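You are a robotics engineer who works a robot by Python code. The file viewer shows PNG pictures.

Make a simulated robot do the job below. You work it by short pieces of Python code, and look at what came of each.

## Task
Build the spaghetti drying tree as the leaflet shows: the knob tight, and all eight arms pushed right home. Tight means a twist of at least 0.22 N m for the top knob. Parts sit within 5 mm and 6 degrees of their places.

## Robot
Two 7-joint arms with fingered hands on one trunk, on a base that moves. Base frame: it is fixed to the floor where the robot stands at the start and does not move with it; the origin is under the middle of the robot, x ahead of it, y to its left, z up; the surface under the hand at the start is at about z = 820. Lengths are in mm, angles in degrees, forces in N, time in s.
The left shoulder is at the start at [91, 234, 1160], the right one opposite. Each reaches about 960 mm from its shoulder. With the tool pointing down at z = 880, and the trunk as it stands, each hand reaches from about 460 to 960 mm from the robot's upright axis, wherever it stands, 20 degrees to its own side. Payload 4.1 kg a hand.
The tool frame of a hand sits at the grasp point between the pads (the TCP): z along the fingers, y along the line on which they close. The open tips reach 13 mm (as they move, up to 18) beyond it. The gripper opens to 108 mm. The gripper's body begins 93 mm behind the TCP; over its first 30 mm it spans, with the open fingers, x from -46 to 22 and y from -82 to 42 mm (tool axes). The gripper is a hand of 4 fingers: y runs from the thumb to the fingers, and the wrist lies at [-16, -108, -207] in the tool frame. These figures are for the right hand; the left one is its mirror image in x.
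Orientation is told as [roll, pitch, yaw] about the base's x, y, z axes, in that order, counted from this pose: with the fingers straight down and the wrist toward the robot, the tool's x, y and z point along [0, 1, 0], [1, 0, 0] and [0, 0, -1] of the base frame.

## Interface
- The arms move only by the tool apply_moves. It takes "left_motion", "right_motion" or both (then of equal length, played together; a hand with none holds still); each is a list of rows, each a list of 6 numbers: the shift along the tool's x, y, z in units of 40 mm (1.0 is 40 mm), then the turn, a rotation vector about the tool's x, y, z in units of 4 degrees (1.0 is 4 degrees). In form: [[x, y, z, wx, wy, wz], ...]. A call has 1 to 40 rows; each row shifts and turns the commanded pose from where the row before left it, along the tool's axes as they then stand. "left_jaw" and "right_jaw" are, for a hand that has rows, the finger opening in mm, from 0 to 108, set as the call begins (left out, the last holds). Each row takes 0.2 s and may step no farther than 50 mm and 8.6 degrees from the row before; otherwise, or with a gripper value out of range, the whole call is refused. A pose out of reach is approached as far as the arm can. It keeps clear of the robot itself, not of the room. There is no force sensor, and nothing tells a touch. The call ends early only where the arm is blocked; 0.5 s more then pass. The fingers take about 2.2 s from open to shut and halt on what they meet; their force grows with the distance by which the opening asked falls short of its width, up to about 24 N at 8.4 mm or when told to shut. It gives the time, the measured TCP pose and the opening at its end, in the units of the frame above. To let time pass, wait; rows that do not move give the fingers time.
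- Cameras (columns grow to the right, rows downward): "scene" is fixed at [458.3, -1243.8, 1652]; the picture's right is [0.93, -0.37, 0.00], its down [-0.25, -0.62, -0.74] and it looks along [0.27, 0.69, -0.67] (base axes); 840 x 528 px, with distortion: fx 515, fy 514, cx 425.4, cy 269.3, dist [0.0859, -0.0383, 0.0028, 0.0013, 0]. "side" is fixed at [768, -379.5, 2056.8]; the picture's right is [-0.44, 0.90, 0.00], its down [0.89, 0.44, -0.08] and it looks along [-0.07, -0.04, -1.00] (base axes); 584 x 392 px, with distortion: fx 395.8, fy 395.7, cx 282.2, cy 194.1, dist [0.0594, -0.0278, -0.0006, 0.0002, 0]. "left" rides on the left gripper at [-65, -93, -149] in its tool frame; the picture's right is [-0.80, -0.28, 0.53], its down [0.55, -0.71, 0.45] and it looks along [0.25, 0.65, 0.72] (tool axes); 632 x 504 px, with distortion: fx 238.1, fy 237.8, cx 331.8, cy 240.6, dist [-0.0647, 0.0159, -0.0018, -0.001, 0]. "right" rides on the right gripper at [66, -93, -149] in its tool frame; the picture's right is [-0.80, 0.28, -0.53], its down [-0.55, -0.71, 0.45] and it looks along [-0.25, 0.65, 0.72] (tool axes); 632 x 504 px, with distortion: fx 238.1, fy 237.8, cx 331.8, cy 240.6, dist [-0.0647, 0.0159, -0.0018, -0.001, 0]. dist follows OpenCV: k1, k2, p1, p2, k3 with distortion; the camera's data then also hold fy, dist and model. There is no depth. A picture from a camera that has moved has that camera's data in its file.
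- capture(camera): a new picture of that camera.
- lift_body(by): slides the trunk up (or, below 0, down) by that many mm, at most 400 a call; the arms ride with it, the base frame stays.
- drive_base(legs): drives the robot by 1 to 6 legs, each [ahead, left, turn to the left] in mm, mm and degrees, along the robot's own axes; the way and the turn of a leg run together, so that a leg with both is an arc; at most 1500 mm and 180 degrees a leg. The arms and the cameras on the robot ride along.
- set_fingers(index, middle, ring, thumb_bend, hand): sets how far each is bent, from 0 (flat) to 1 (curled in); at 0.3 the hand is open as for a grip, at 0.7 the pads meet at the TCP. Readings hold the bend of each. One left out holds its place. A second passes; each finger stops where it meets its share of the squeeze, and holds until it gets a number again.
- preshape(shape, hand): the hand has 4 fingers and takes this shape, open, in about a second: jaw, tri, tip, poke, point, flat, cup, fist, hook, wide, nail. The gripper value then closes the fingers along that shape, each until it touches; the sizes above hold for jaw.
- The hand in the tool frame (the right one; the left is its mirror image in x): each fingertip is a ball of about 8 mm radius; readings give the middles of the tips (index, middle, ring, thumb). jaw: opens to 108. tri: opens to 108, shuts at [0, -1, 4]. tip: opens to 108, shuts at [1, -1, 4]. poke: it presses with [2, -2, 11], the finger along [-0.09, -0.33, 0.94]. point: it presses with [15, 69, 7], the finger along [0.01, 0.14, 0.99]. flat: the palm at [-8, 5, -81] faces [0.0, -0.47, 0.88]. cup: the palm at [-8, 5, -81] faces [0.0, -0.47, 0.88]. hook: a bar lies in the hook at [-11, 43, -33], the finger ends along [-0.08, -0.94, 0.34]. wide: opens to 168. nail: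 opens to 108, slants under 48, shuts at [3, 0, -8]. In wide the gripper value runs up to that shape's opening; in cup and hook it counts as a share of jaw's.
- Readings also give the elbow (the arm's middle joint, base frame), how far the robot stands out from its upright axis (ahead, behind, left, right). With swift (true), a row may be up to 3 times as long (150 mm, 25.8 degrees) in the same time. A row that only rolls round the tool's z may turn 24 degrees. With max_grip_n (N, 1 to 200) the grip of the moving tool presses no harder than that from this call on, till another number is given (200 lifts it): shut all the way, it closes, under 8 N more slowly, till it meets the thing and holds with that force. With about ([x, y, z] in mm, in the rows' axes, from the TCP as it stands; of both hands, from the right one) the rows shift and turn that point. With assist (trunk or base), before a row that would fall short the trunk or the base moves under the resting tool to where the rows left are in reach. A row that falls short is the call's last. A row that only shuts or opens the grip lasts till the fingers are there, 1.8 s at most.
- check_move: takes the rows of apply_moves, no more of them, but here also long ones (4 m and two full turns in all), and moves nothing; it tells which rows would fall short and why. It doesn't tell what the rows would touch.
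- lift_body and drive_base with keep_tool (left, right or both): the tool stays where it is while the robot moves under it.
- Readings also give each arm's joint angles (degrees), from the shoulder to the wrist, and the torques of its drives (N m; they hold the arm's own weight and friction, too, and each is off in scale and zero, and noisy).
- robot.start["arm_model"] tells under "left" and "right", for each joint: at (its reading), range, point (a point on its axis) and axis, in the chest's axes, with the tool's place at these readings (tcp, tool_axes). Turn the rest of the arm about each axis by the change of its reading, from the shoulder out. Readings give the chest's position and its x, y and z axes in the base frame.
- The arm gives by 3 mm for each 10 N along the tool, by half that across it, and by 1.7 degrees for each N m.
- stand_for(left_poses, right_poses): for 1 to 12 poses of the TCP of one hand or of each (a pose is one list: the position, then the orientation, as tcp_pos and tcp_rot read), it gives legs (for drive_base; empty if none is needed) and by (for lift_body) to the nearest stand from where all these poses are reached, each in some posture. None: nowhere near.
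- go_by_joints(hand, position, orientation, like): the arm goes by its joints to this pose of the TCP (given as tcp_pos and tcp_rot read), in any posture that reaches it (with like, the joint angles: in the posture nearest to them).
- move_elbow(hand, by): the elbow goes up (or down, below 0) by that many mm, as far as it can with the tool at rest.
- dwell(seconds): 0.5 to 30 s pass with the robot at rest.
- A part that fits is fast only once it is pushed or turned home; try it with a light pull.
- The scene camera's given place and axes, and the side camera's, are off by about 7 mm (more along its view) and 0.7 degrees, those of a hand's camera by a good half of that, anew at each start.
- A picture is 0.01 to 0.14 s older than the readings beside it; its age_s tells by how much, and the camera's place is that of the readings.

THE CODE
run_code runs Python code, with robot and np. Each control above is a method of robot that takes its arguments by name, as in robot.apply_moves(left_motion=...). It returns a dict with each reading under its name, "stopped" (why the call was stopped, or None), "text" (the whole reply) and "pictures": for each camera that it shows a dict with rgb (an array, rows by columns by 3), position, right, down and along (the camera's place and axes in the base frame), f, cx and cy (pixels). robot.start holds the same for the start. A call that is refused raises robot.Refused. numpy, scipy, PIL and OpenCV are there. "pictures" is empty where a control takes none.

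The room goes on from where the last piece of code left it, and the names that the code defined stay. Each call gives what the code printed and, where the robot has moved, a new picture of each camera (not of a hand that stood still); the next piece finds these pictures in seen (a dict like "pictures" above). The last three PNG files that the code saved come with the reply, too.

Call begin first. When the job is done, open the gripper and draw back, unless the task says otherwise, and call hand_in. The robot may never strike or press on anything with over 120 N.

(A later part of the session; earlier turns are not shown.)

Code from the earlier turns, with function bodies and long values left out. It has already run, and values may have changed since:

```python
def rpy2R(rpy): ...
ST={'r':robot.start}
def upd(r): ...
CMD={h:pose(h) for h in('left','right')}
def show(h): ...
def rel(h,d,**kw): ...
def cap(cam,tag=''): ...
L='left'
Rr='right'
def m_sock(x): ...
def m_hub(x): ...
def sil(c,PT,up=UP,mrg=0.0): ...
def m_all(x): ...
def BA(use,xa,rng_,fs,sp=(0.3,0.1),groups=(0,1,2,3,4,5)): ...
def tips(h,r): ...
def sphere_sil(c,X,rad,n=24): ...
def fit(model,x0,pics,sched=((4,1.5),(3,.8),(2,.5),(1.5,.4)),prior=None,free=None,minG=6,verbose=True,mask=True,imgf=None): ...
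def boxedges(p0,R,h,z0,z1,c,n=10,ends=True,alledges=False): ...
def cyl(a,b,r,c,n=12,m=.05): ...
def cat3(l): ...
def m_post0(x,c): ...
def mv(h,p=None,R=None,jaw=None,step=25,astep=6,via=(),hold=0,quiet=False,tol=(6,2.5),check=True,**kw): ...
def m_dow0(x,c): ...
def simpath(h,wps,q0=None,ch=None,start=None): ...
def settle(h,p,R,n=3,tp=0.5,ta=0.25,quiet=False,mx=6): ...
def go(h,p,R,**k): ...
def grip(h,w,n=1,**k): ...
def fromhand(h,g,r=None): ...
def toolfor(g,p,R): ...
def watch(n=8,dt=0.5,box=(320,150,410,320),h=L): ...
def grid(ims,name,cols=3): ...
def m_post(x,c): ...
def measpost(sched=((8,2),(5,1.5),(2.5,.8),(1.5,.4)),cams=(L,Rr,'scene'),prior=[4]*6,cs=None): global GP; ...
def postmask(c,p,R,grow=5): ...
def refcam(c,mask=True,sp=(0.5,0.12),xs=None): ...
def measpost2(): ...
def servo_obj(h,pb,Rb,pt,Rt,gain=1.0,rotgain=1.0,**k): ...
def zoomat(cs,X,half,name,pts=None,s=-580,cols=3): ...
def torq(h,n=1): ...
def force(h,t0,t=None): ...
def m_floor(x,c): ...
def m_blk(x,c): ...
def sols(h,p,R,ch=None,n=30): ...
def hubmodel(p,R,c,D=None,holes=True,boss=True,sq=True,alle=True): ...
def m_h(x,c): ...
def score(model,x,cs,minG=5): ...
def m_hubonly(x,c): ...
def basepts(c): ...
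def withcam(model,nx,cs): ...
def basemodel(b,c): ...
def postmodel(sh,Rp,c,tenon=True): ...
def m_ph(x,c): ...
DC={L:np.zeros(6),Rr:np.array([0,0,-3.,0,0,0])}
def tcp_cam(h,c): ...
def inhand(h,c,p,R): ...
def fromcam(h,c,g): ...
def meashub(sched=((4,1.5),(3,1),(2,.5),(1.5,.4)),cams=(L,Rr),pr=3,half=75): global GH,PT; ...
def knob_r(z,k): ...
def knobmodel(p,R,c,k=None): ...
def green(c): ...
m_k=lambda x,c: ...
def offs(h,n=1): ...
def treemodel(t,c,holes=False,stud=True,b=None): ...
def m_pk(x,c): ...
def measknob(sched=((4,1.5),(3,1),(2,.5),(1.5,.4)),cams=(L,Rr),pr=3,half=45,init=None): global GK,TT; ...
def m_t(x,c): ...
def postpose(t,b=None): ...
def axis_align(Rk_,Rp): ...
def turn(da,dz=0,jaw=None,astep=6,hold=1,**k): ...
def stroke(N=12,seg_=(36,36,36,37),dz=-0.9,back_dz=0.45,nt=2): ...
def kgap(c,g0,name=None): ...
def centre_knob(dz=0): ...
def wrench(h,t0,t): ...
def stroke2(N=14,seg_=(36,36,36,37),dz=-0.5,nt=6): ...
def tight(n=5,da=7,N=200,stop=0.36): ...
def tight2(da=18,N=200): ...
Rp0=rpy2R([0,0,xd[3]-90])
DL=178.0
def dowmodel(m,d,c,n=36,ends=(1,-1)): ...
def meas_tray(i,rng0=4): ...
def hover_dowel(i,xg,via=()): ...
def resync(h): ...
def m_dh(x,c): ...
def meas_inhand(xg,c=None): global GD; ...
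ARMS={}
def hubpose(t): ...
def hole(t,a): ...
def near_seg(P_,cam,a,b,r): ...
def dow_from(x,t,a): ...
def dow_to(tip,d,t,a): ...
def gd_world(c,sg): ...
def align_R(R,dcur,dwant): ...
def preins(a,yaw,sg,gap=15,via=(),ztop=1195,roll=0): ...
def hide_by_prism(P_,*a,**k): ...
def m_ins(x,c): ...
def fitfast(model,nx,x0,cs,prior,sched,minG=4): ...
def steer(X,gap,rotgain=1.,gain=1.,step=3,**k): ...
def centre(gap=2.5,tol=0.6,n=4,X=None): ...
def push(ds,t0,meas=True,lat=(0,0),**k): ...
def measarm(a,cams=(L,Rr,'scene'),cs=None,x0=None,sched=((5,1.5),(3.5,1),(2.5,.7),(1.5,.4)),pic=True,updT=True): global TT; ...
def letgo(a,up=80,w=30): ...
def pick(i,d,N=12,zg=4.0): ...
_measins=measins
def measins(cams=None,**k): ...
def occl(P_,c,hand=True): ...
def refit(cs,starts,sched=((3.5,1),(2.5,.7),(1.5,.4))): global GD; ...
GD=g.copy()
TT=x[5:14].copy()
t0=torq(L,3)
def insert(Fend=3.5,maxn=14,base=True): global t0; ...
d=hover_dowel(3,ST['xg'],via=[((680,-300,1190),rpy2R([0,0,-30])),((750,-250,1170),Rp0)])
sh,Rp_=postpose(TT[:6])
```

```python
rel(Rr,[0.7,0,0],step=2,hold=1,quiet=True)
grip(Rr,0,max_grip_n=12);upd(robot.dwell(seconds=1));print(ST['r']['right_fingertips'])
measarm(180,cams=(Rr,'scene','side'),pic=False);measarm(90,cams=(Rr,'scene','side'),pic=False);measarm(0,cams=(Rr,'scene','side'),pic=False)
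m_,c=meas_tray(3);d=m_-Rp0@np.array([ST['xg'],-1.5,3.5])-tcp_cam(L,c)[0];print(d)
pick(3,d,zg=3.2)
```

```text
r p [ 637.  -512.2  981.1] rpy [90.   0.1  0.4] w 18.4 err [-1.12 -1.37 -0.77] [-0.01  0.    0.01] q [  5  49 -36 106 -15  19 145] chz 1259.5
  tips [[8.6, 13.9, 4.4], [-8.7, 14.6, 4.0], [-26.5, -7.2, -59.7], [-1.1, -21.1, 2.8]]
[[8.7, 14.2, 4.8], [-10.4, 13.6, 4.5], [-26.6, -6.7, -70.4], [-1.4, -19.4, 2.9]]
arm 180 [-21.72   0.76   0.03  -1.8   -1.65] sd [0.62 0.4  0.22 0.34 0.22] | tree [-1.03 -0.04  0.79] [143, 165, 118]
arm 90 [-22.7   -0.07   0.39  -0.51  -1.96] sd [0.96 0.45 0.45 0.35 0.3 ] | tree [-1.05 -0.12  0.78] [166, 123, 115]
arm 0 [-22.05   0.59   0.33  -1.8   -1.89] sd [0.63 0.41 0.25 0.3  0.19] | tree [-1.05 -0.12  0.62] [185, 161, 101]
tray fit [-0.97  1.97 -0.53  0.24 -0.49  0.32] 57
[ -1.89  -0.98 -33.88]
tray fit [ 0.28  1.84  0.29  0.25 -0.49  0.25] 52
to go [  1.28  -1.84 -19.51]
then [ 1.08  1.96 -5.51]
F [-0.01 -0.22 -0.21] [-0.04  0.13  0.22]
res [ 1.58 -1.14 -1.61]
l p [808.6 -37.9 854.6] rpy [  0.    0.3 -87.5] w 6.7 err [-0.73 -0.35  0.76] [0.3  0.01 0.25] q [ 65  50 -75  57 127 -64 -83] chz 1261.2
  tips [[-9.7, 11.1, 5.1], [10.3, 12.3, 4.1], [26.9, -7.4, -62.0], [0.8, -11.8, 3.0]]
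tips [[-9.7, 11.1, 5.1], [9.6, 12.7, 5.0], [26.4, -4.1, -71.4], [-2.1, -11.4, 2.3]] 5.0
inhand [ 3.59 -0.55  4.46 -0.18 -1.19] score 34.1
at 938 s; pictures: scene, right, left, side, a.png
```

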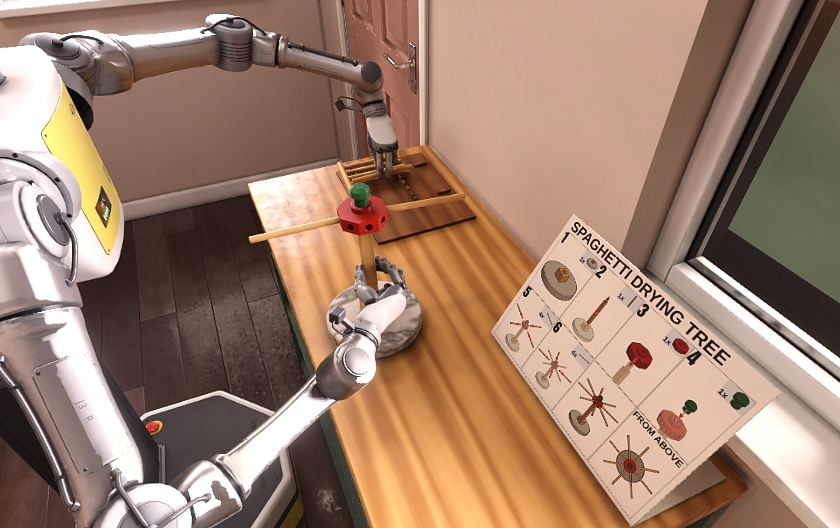

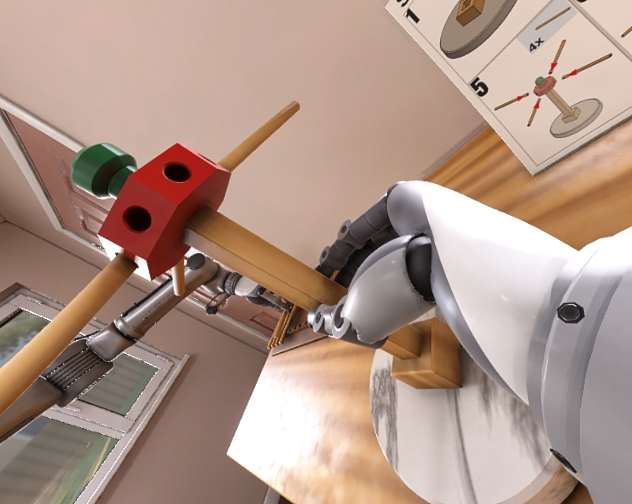

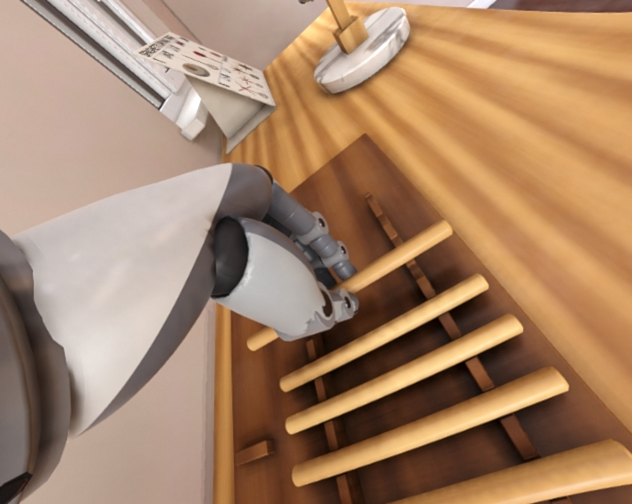

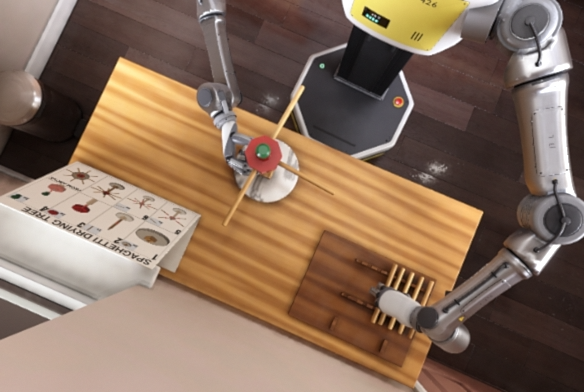

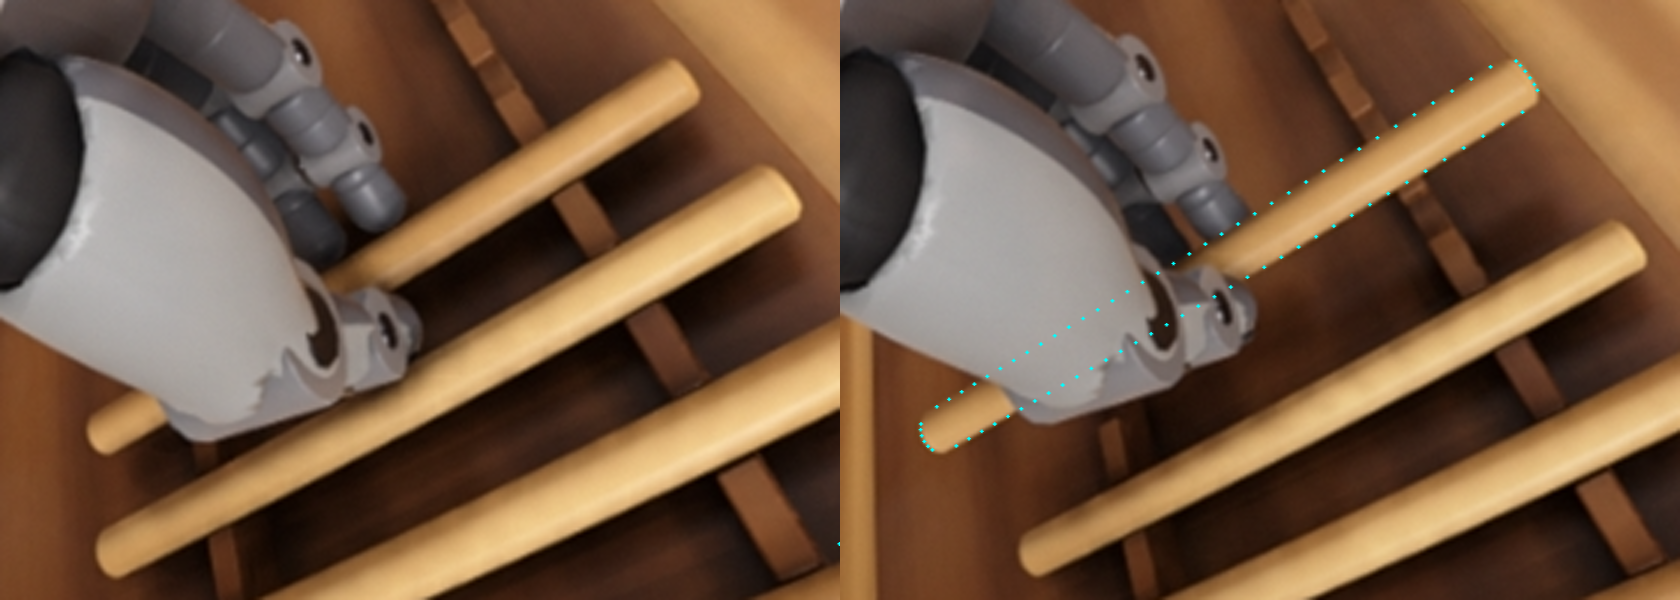

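```python
ST['cams']=(L,Rr,'scene')
preins(270,0,1,gap=15,ztop=1195,via=[((670,-500,1198),rpy2R([0,0,-45]))])
X=measins()
```

```text
l p [ 634.2 -652.2 1110.4] rpy [-1.9  0.1 -1.4] w 5.7 err [ 2.07  1.51 -0.17] [0.24 0.1  0.1 ] q [111   3 -86  91  69 -83 114] chz 1257.7
dowel [14.67  3.1   5.22 -1.01 -0.89] sd 0.55 | tree [-0.73 -0.49  0.74] | inhand [ 3.56 -1.63  3.01  0.41 -2.22] [124, 123, 48]
at 950 s; pictures: scene, left, side, a.png
```

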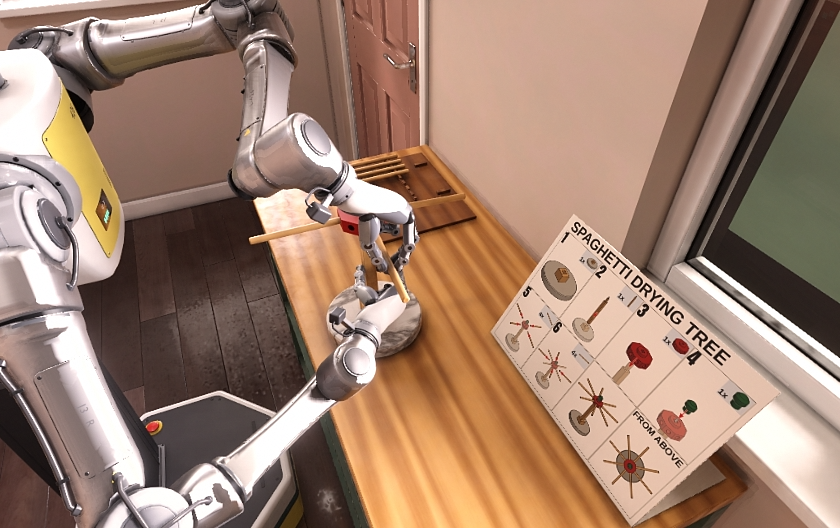

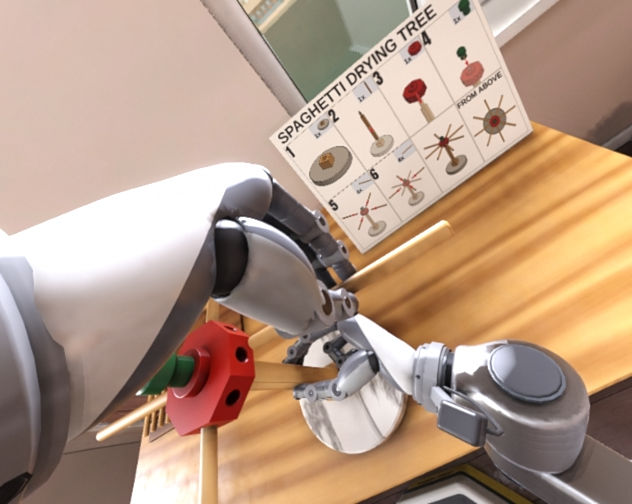

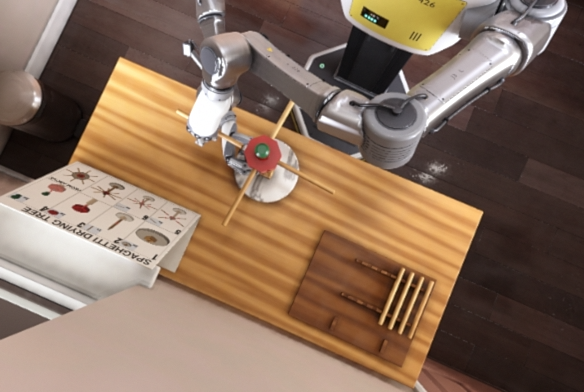

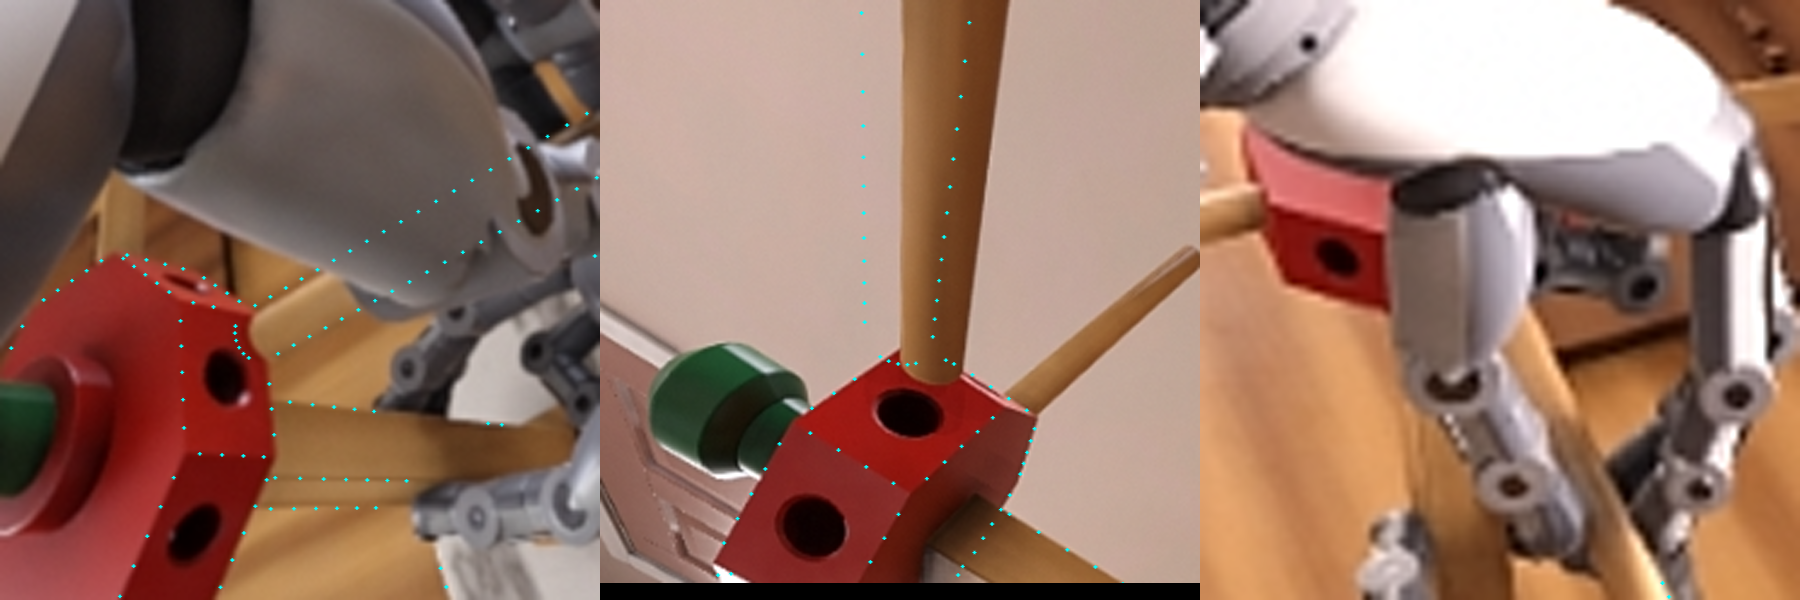

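```python
cs=ST['cs'][:2]
def refitX(cs,starts,sched=((10,3),(6,2),(3.5,1),(2.5,.7),(1.5,.4)),pic=True,half=70):
    global GD,TT
    a=ST['a'];sg=ST['sg'];cams=[c['cam'] for c in cs];res=[]
    for X0 in starts:
        x0=np.r_[X0,TT[:3],0,0,0,TT[6:9],np.concatenate([DC[k] for k in cams])]
        prior=[4,4,4,3,3]+[.7,.7,.7,.3,.3,.3,.3,.3,.4]+sum([[2,2,2,.15,.15,.15] if k in(L,Rr) else [3,3,3,.1,.1,.1] for k in cams],[])
        x,m=fitfast(m_ins,14,x0,cs,prior,sched);s=score(m,x,cs)
        tip,d=dow_from(x[:5],x[5:14],a);pt,Rt=tcp_cam(L,cs[0]);dl=Rt.T@(-sg*d);g=np.r_[Rt.T@(tip+d*DL/2-x[14:17]-pt),np.degrees(np.arctan(dl[1:]/dl[0]))]
        print(x[:5],'gd',g,'score %.1f'%s);res.append((s,x,m,g))
    s,x,m,g=max(res,key=lambda r:r[0]);GD=g;TT=x[5:14].copy();ST['X']=x[:5].copy()
    for i,k in enumerate(cams): DC[k]=np.r_[x[14+6*i:17+6*i],0,0,0]
    tip,d=dow_from(x[:5],TT,a)
    if pic: zoomat(cs,tip+d*40,half,'a.png',pts=lambda c:(lambda o:o[0][o[2]])(m(x,c)),s=-850)
    return x[:5].copy()
X=refitX(cs,[[15,0,0,0,0],[15,1,1,0,0],[15,1,-1,-1,0]])
```

```text
[12.92  4.66 -1.32 -1.32  1.2 ] gd [ 3.82 -1.28  4.84  0.7  -0.17] score 214.9
[12.93  4.64 -1.33 -1.29  1.2 ] gd [ 3.79 -1.25  4.88  0.68 -0.16] score 215.2
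[12.89  4.68 -1.32 -1.33  1.2 ] gd [ 3.82 -1.27  4.82  0.72 -0.16] score 214.6
at 950 s; pictures: a.png
```

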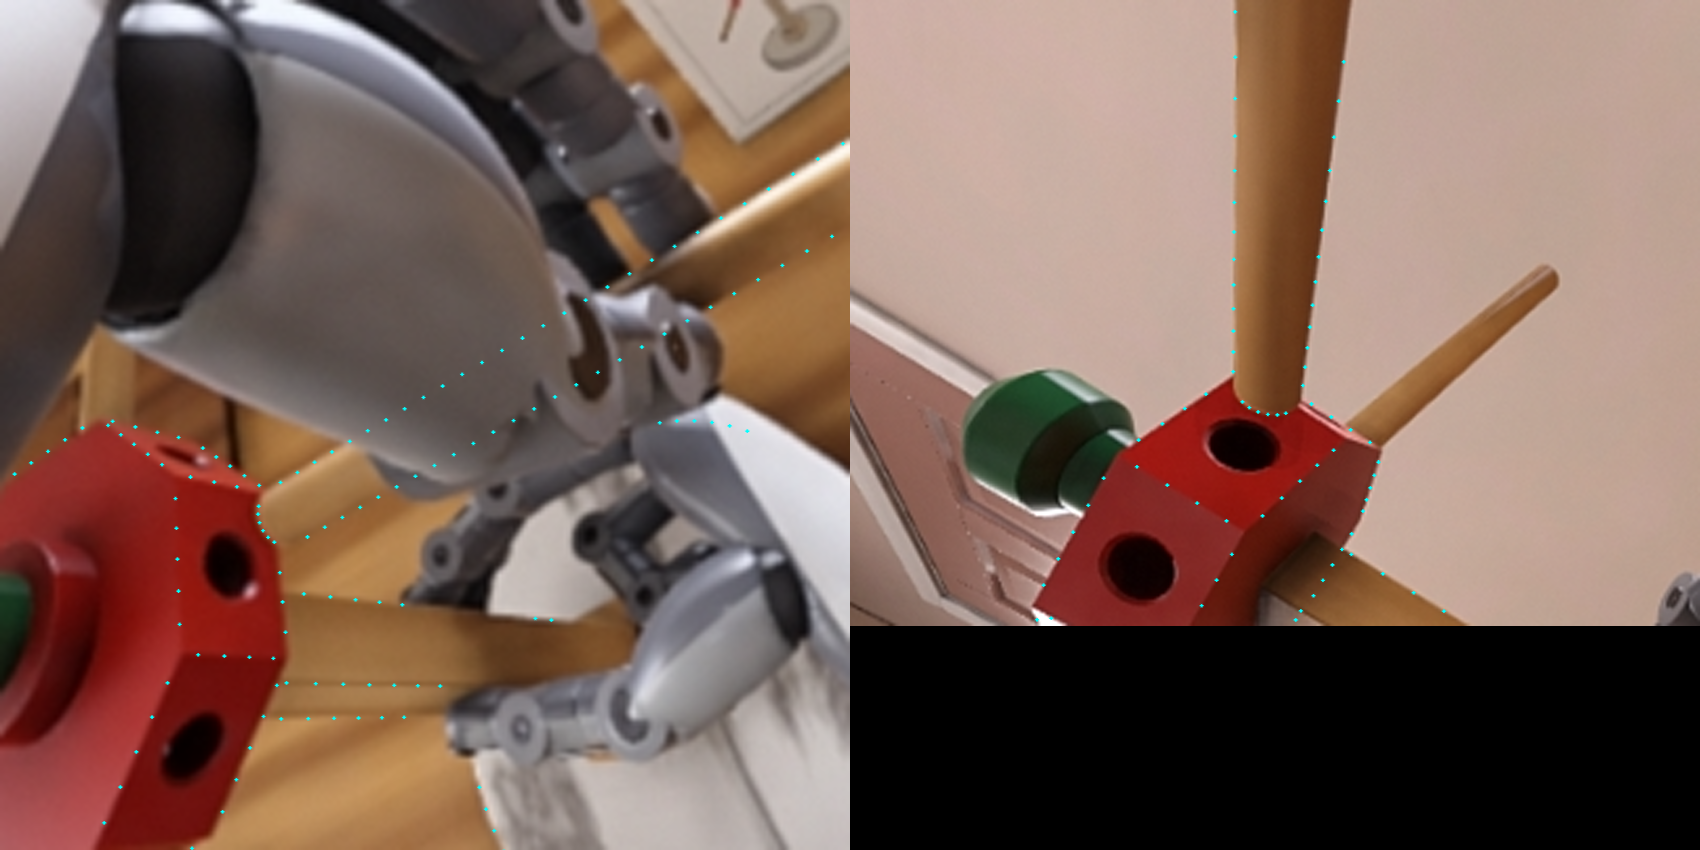

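```python
WIDE=((9,3),(5,1.5),(3.5,1),(2.5,.7),(1.5,.4))
def measins(cams=None,**k):
    if 'sched' not in k and ST.get('sched'): k['sched']=ST['sched']
    return _measins(cams=cams or ST.get('cams',(L,Rr,'scene')),**k)
ST['cams']=(L,Rr);ST['sched']=WIDE
steer(X,7); X=measins(); X=centre()
```

```text
dowel [ 6.78 -0.12  1.03 -0.26 -0.38] sd 0.26 | tree [-0.73 -0.56  0.42] | inhand [ 5.36 -0.35  5.58  0.73 -0.57] [124, 152]
dowel [ 2.83 -0.09 -0.76 -0.26 -0.43] sd 0.24 | tree [-0.66 -0.62  0.18] | inhand [ 3.46 -1.06  4.65  0.8  -0.68] [127, 152]
dowel [ 2.47  0.72 -1.    0.07  0.13] sd 0.23 | tree [-0.81 -0.56 -0.01] | inhand [ 5.17 -0.01  6.16  0.47  0.03] [121, 151]
dowel [ 3.26 -0.44  0.71  0.14  0.06] sd 0.25 | tree [-0.78 -0.57 -0.1 ] | inhand [ 5.29  0.03  5.89  0.35 -0.07] [117, 154]
dowel [ 2.77 -0.77 -0.48  0.15  0.14] sd 0.24 | tree [-0.72 -0.61 -0.26] | inhand [ 5.59 -0.01  5.53  0.36 -0.03] [119, 153]
at 959 s; pictures: scene, left, side, a.png
```

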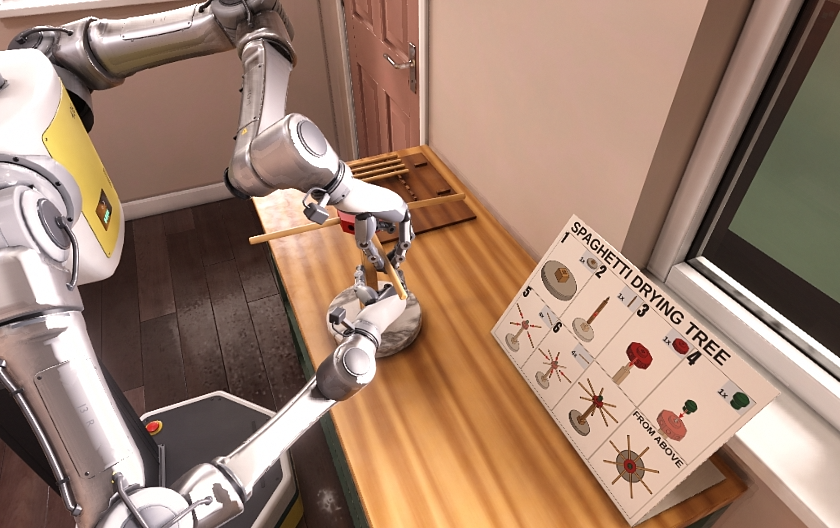

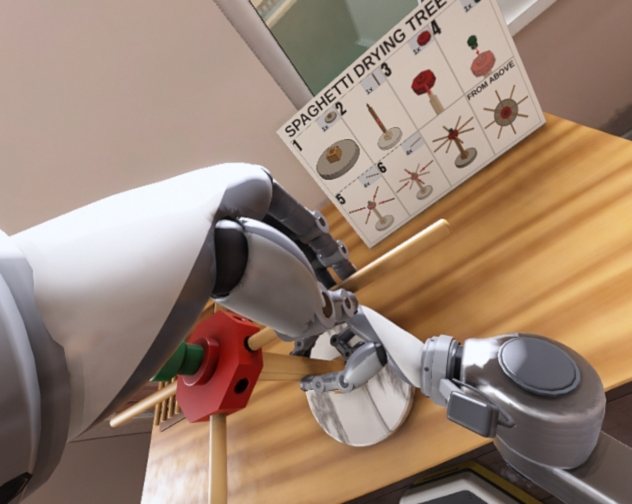

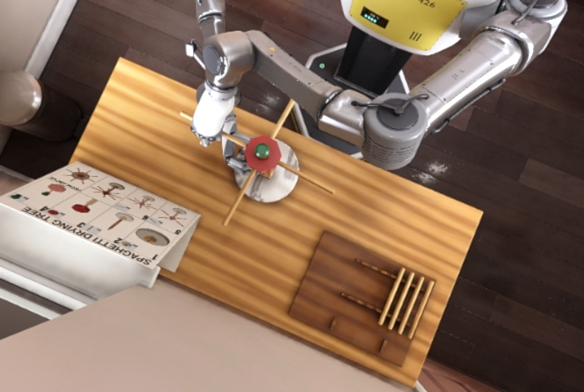

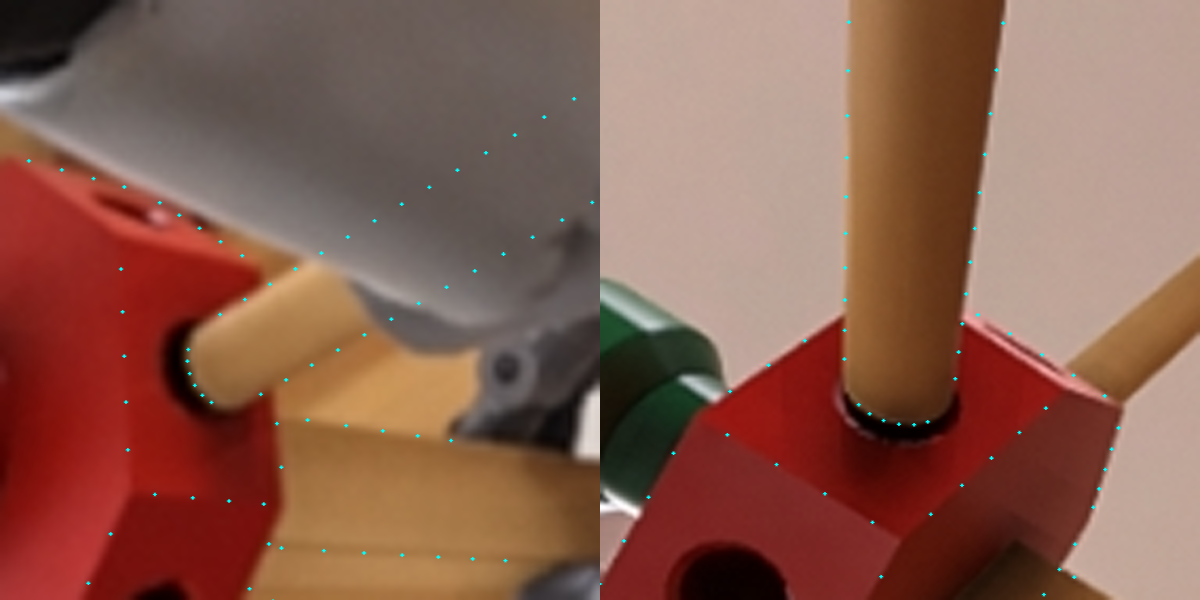

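```python
ST['sched']=None
t0=torq(L,3);F=push(5,t0,lat=(0.4,0.3))
if F[0]<2: print(insert(base=False))
```

```text
push 5 F(in,side,up) [ 0.25 -0.48  0.51] w 6.3 dowel [-1.26 -0.06  0.05 -0.24  0.27] sd 0.29 | tree [-0.74 -0.68 -0.39] | inhand [ 3.64 -0.24  5.62  0.8   0.12] [113, 145]
  push 5 F(in,side,up) [ 0.09 -0.5   0.31] w 6.6 dowel [-5.56 -0.    0.09  0.03  0.19] sd 0.31 | tree [-0.76 -0.73 -0.7 ] | inhand [ 3.41 -0.27  5.75  0.78  0.02] [113, 143]
  push 5 F(in,side,up) [ 0.26 -0.53  0.71] w 5.4 dowel [-11.19   0.45  -0.09   0.18  -0.31] sd 0.36 | tree [-0.71 -0.8  -0.8 ] | inhand [ 3.33 -0.08  6.    0.62 -0.51] [107, 138]
  push 5 F(in,side,up) [ 0.34 -1.06  0.78] w 5.2 dowel [-17.15   0.11  -0.24  -0.3    0.23] sd 0.44 | tree [-0.75 -0.72 -0.9 ] | inhand [ 3.44 -0.15  6.13  1.15  0.05] [104, 135]
  push 3 F(in,side,up) [ 0.29 -0.82  0.7 ] w 5.2 dowel [-20.96   0.45  -0.49  -0.53   0.5 ] sd 0.59 | tree [-0.7  -0.67 -0.9 ] | inhand [ 2.95 -0.47  5.87  1.41  0.49] [101, 136]
  push 2 F(in,side,up) [ 0.33 -0.91  0.69] w 5.4 dowel [-22.27   0.51  -0.57  -0.92   0.5 ] sd 0.60 | tree [-0.75 -0.68 -0.85] | inhand [ 2.55 -0.08  6.12  1.62  0.5 ] [101, 134]
  push 2 F(in,side,up) [ 1.51 -0.51  0.34] w 5.0 dowel [-22.22   0.59  -0.33  -0.28  -0.16] sd 0.62 | tree [-1.1  -0.69 -1.1 ] | inhand [ 2.89 -0.09  6.03  1.26  0.01] [98, 131]
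  push 2 F(in,side,up) [ 3.28 -1.1   0.76] w 5.0 dowel [-22.31   0.46  -0.4   -0.19  -0.28] sd 0.64 | tree [-1.24 -0.68 -1.26] | inhand [ 2.66 -0.08  6.07  1.28  0.02] [100, 127]
  push 2 F(in,side,up) [ 6.87 -1.16  0.49] w 5.9 dowel [-22.46   0.33  -0.36  -0.41  -0.22] sd 0.60 | tree [-1.35 -0.79 -1.33] | inhand [ 2.53 -0.12  5.79  1.44  0.11] [101, 129]
True
at 981 s; pictures: scene, left, side, a.png
```

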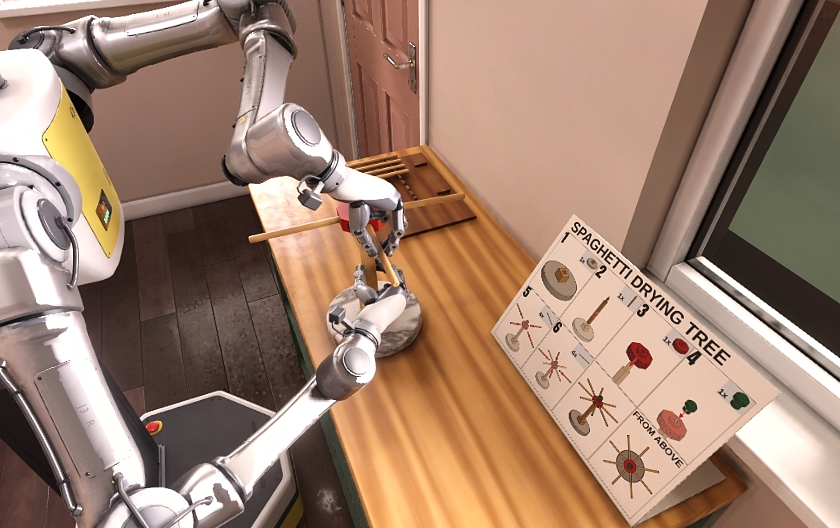

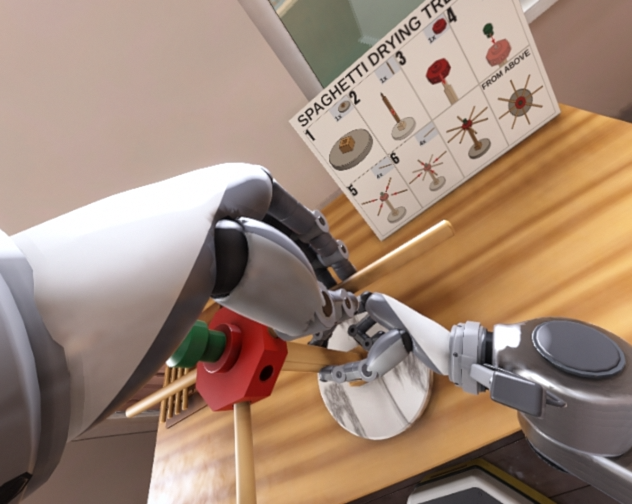

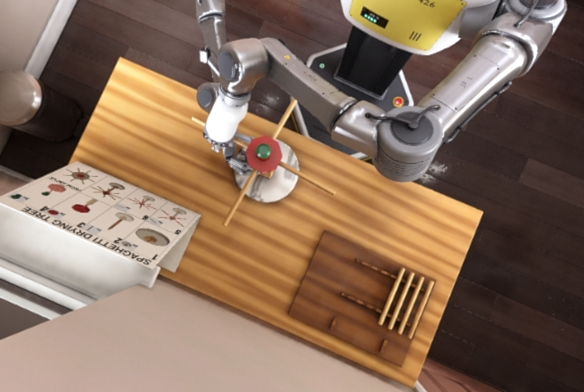

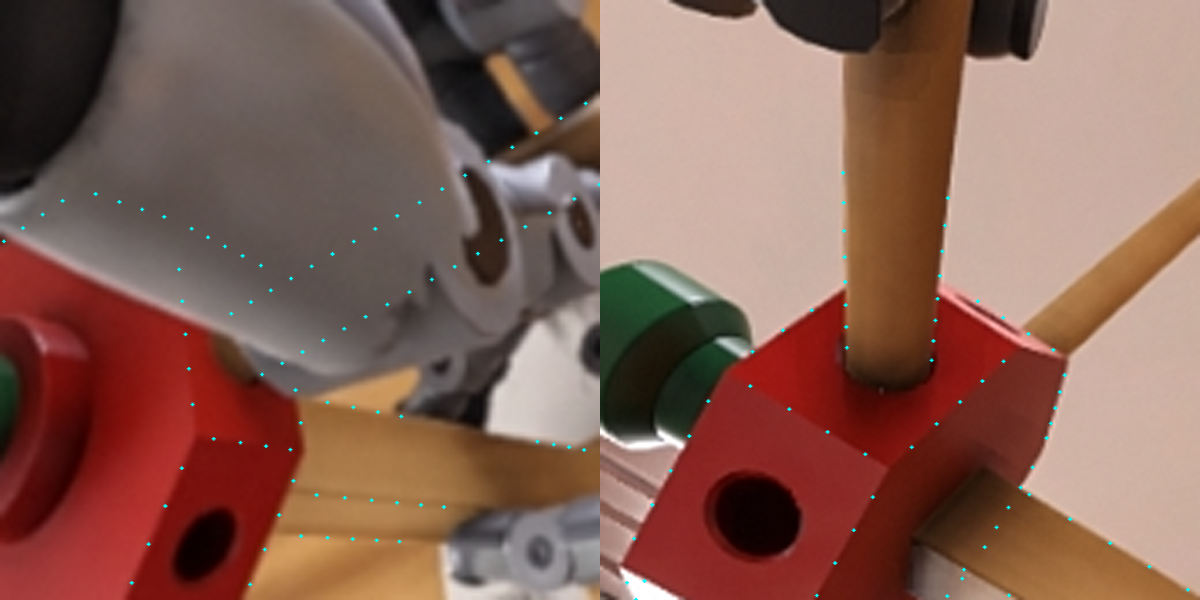

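```python
F=push(-3,t0,meas=False)
grip(L,14,n=3); grip(L,30,n=2); resync(L); rel(L,[0,0,88],step=8,hold=2)
measarm(270,cams=(L,Rr,'side'),x0=[-22.5,0,0,0,-1.5],sched=WIDE)
C0=np.array([635.6,-507,0.]);q0=[95,60,-80,98,126,-57,-37]
for a,yaw,sg in ((45,-45,-1),(135,-135,1),(135,45,-1),(225,-45,1),(315,-135,-1),(315,45,1)):
    u=np.array([np.cos(np.radians(a)),np.sin(np.radians(a)),0]);R_=rpy2R([0,0,yaw]);print('a',a,yaw)
    simpath(L,[(C0+u*140+[0,0,1150],R_),(C0+u*146+[0,0,1106],R_),(C0+u*100+[0,0,1106],R_)],q0=q0,start=(np.array([740,-250,1150.]),Rp0));
```

```text
push -3 F(in,side,up) [ 3.42 -0.98  0.05] w 5.7 
l p [ 630.2 -613.3 1107.6] rpy [-0.8 -0.2 -0.1] w 13.5 err [-0.27  1.24 -2.24] [ 0.15 -0.21  0.09] q [110   8 -86  99  68 -85 117] chz 1258.0
  tips [[-9.7, 14.8, 4.8], [9.0, 14.3, 3.4], [25.9, -8.1, -60.3], [-0.4, -16.7, 2.9]]
l p [ 630.2 -613.3 1107.6] rpy [-0.8 -0.2 -0.1] w 28.1 err [-0.27  1.24 -2.24] [ 0.15 -0.21  0.09] q [110   8 -86  99  68 -85 117] chz 1258.0
  tips [[-10.0, 21.8, 4.0], [8.4, 23.7, 3.6], [25.9, -8.1, -60.3], [1.1, -22.9, 2.9]]
l p [ 629.4 -612.5 1195.4] rpy [-0.7 -0.2 -0.2] w 28.1 err [-1.32  0.08 -0.67] [ 0.06 -0.1  -0.06] q [116  11 -80  97  76 -88 111] chz 1260.1
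arm 270 [-21.64   0.11   0.04  -0.14  -1.29] sd [0.65 0.26 0.24 0.27 0.22] | tree [-0.65 -0.68 -1.3 ] [126, 151, 96]
a 45 -45
[ 735. -408. 1150.] q [ 115.   45. -107.  111.   79.  -34.   57.] err 0 margin 33 elbow [ 519.  -32. 1471.] wrist [ 669. -320. 1357.]
[ 739. -404. 1106.] q [ 111.   43. -108.  111.   70.  -32.   62.] err 0 margin 33 elbow [ 532.  -31. 1443.] wrist [ 674. -316. 1313.]
[ 706. -436. 1106.] q [ 111.   41. -107.  114.   65.  -36.   70.] err 0 margin 30 elbow [ 537.  -48. 1443.] wrist [ 641. -348. 1313.]
a 135 -135
[ 537. -408. 1150.] q [ 98.  44. -72. 115. 133. -63. -50.] err 0 margin 29 elbow [ 547.  -11. 1385.] wrist [ 625. -343. 1357.]
[ 532. -404. 1106.] q [ 95.  43. -75. 118. 129. -59. -50.] err 0 margin 26 elbow [ 552.   -7. 1363.] wrist [ 620. -339. 1313.]
[ 565. -436. 1106.] q [ 95.  38. -75. 108. 129. -62. -53.] err 0 margin 35 elbow [ 564.  -43. 1356.] wrist [ 653. -371. 1313.]
a 135 45
[ 537. -408. 1150.] q [128.  26. -92. 128. 104. -91. 165.] err 0 margin 5 elbow [ 496. -177. 1524.] wrist [ 449. -473. 1357.]
[ 532. -404. 1106.] q [ 131.   22. -101.  130.  101.  -81.  169.] err 0 margin 3 elbow [ 486. -206. 1530.] wrist [ 444. -469. 1313.]
[ 565. -436. 1106.] q [ 129.   19. -101.  121.  101.  -82.  163.] err 0 margin 9 elbow [ 492. -224. 1516.] wrist [ 477. -501. 1313.]
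a 225 -45
[ 537. -606. 1150.] q [121.  20. -93. 118.  66. -53.  94.] err 0 margin 20 elbow [ 524. -200. 1477.] wrist [ 471. -518. 1357.]
[ 532. -610. 1106.] q [117.  17. -96. 118.  59. -54.  98.] err 0 margin 26 elbow [ 536. -214. 1447.] wrist [ 467. -522. 1313.]
[ 565. -578. 1106.] q [115.  23. -98. 119.  58. -51.  94.] err 0 margin 25 elbow [ 543. -176. 1445.] wrist [ 500. -490. 1313.]
a 315 -135
[ 735. -606. 1150.] q [109. -13. -29.   5.  91. -99. -89.] err 20 margin 3 elbow [ 490. -369. 1353.] wrist [ 799. -521. 1355.]
[ 739. -610. 1106.] q [106. -15. -32.   5.  91. -96. -91.] err 23 margin 3 elbow [ 492. -372. 1329.] wrist [ 800. -524. 1311.]
[ 706. -578. 1106.] q [109. -13. -99.   5. 161. -98. -92.] err 6 margin 3 elbow [ 495. -371. 1313.] wrist [ 801. -518. 1312.]
a 315 45
[ 735. -606. 1150.] q [ 122.  -10. -101.   48.  101.  -93.  121.] err 0 margin 13 elbow [ 473. -377. 1392.] wrist [ 647. -671. 1357.]
[ 739. -610. 1106.] q [ 118.  -13. -103.   46.   99.  -91.  122.] err 0 margin 10 elbow [ 475. -384. 1363.] wrist [ 651. -675. 1313.]
[ 706. -578. 1106.] q [ 122.   -3. -103.   69.  100.  -88.  134.] err 0 margin 20 elbow [ 493. -339. 1414.] wrist [ 618. -643. 1313.]
at 989 s; pictures: scene, left, side, a.png
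```

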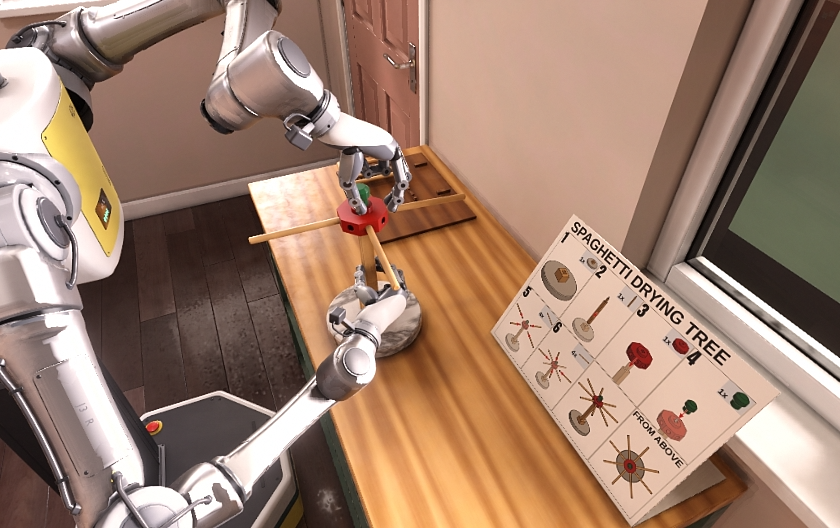

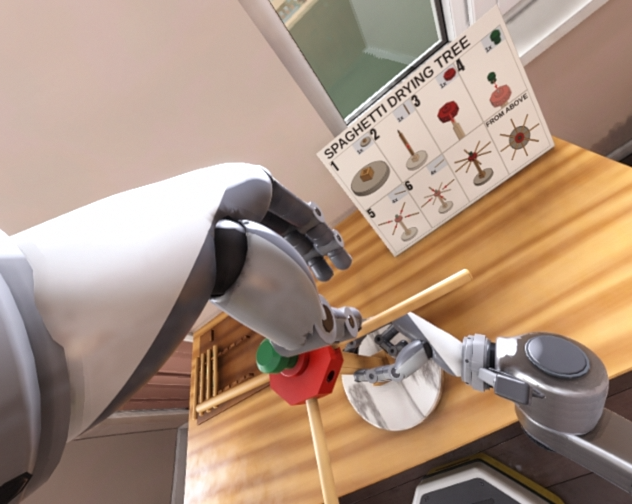

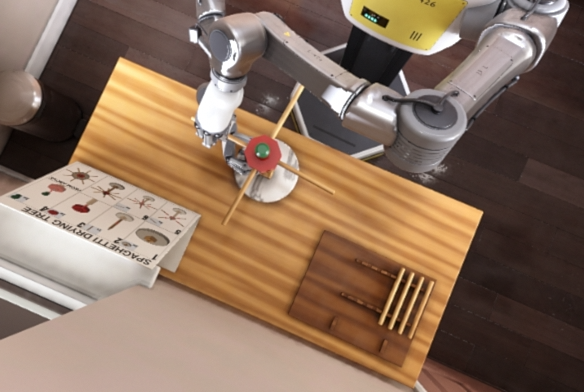

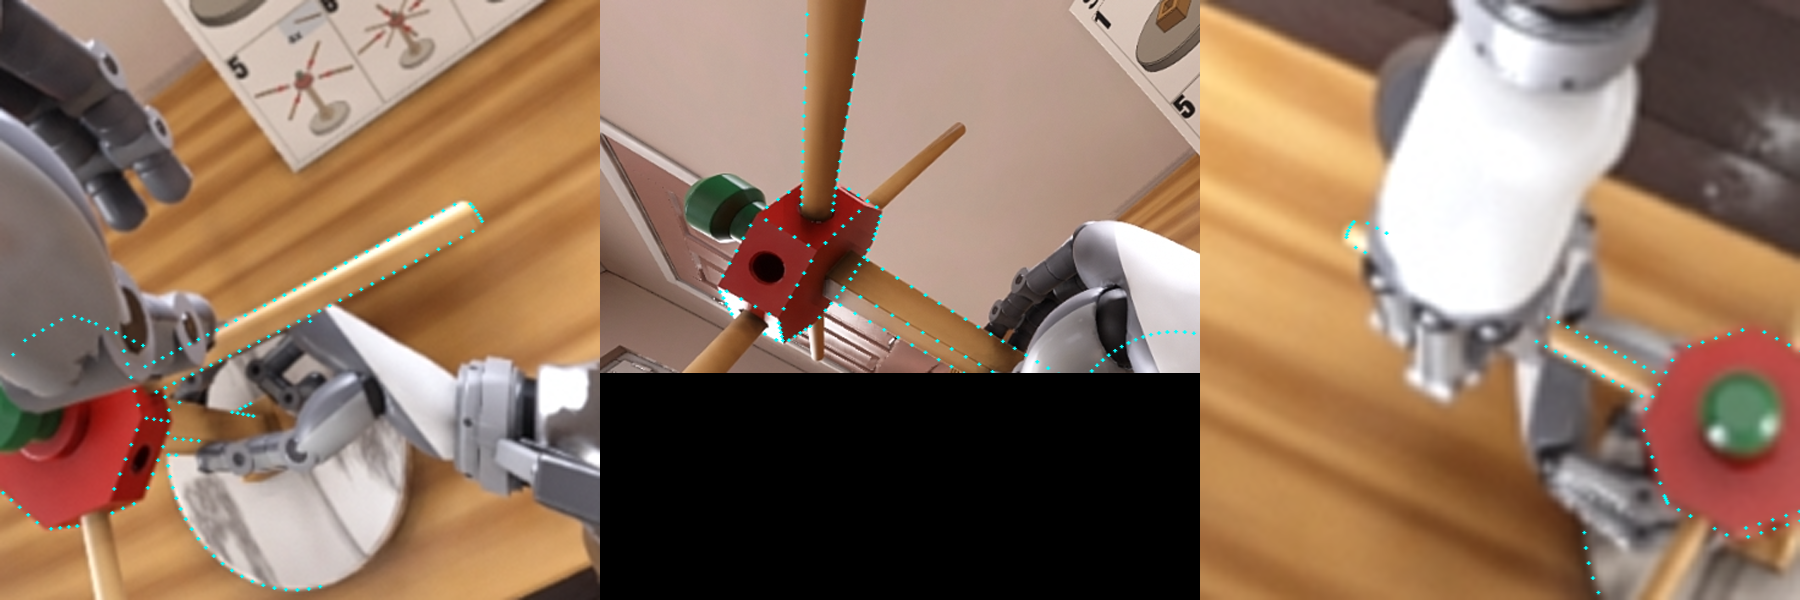

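```python
resync(L)
ST['xg']=3
d=hover_dowel(4,ST['xg'],via=[((670,-480,1200),rpy2R([0,0,-45])),((750,-250,1185),Rp0)])
pc=CMD[L][0]
simpath(L,[([pc[0]-20,pc[1]-30,1020],Rp0),([740,-250,1160],Rp0),([740,-350,1160],rpy2R([0,0,-20])),([740,-520,1160],rpy2R([0,0,15])),([735,-606,1160],rpy2R([0,0,45])),([739,-610,1106],rpy2R([0,0,45]))]);
```

```text
l p [806.5  -9.7 883.6] rpy [ -0.4   0.1 -87.8] w 14.0 err [-0.81 -2.48 -0.72] [ 0.08  0.4  -0.05] q [ 61  53 -62  59 119 -72 -80] chz 1259.0
tray fit [ 0.18  1.78 -0.31 -0.09  0.37 -0.23] 61
to go [  0.96   4.22 -32.08] tips [[-8.6, 16.2, 5.3], [8.6, 15.4, 3.9], [25.9, -8.1, -60.3], [0.2, -15.7, 3.2]]
[ 787.  -37. 1020.] q [ 68.  63. -62.  77. 121. -73. -65.] err 0 margin 42 elbow [ 466.  148. 1260.] wrist [ 799.   72. 1227.]
[ 740. -250. 1160.] q [ 85.  58. -64.  99. 117. -66. -30.] err 0 margin 43 elbow [ 506.   96. 1332.] wrist [ 752. -141. 1367.]
[ 740. -350. 1160.] q [ 97.  49. -82. 116.  65. -68.  76.] err 0 margin 27 elbow [ 535.   28. 1377.] wrist [ 644. -298. 1367.]
[ 740. -520. 1160.] q [107.  16. -84.  89.  71. -91. 110.] err 0 margin 24 elbow [ 560. -197. 1385.] wrist [ 631. -532. 1367.]
[ 735. -606. 1160.] q [ 114.  -11.  -84.   45.   81. -103.  120.] err 0 margin 12 elbow [ 488. -366. 1355.] wrist [ 647. -671. 1367.]
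[ 739. -610. 1106.] q [ 109.  -13.  -87.   44.   79. -100.  121.] err 0 margin 10 elbow [ 489. -372. 1323.] wrist [ 651. -675. 1313.]
at 998 s; pictures: scene, left, side, a.png
```

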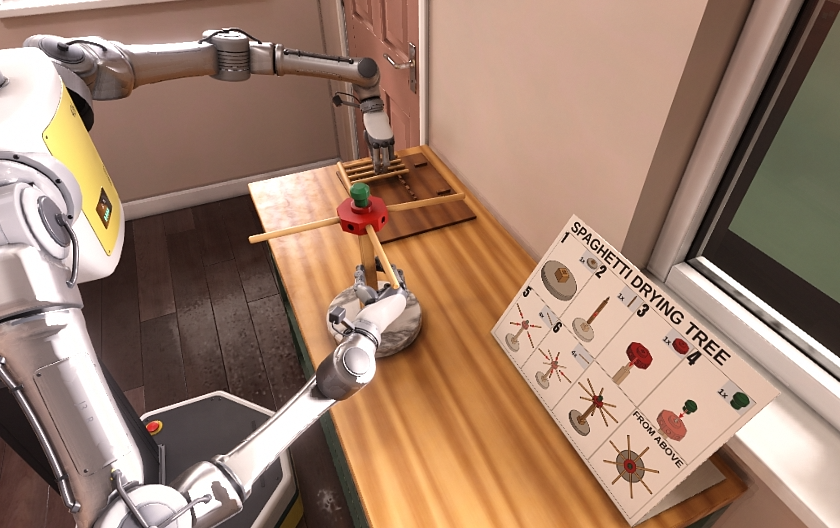

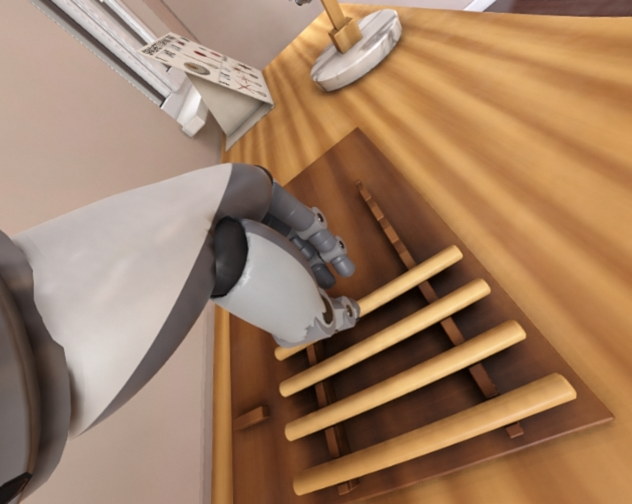

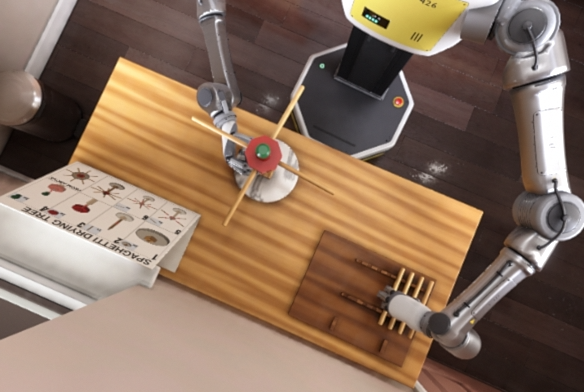

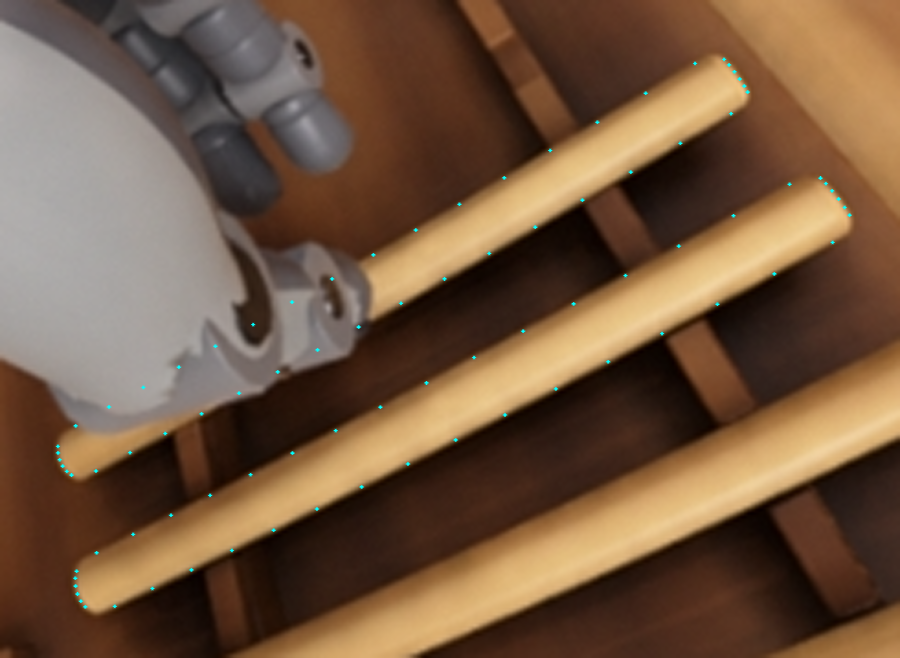

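```python
pick(4,d,zg=2.8)
```

```text
tray fit [-0.06  1.22  0.5  -0.05  0.41 -0.23] 52
to go [  0.66  -1.22 -21.65]
then [-0.94 -0.52 -6.45]
F [-0.22  0.09 -0.  ] [-0.26  0.24  0.04]
res [-1.14  0.98  0.35]
l p [809.5  -7.4 853.1] rpy [ -0.1  -0.2 -87.9] w 8.2 err [ 1.39 -0.34  1.59] [-0.2   0.09 -0.15] q [ 59  50 -61  54 118 -71 -84] chz 1258.9
  tips [[-8.4, 11.1, 4.7], [10.0, 10.8, 4.0], [27.0, -7.5, -65.7], [0.4, -13.1, 3.1]]
tips [[-9.8, 9.6, 3.0], [10.0, 10.8, 4.0], [26.7, -3.5, -70.9], [-0.2, -12.0, 3.1]] 8.2
inhand [ 2.13 -1.13  3.22  0.17  0.78] score 36.9
at 1010 s; pictures: scene, left, side, a.png
```

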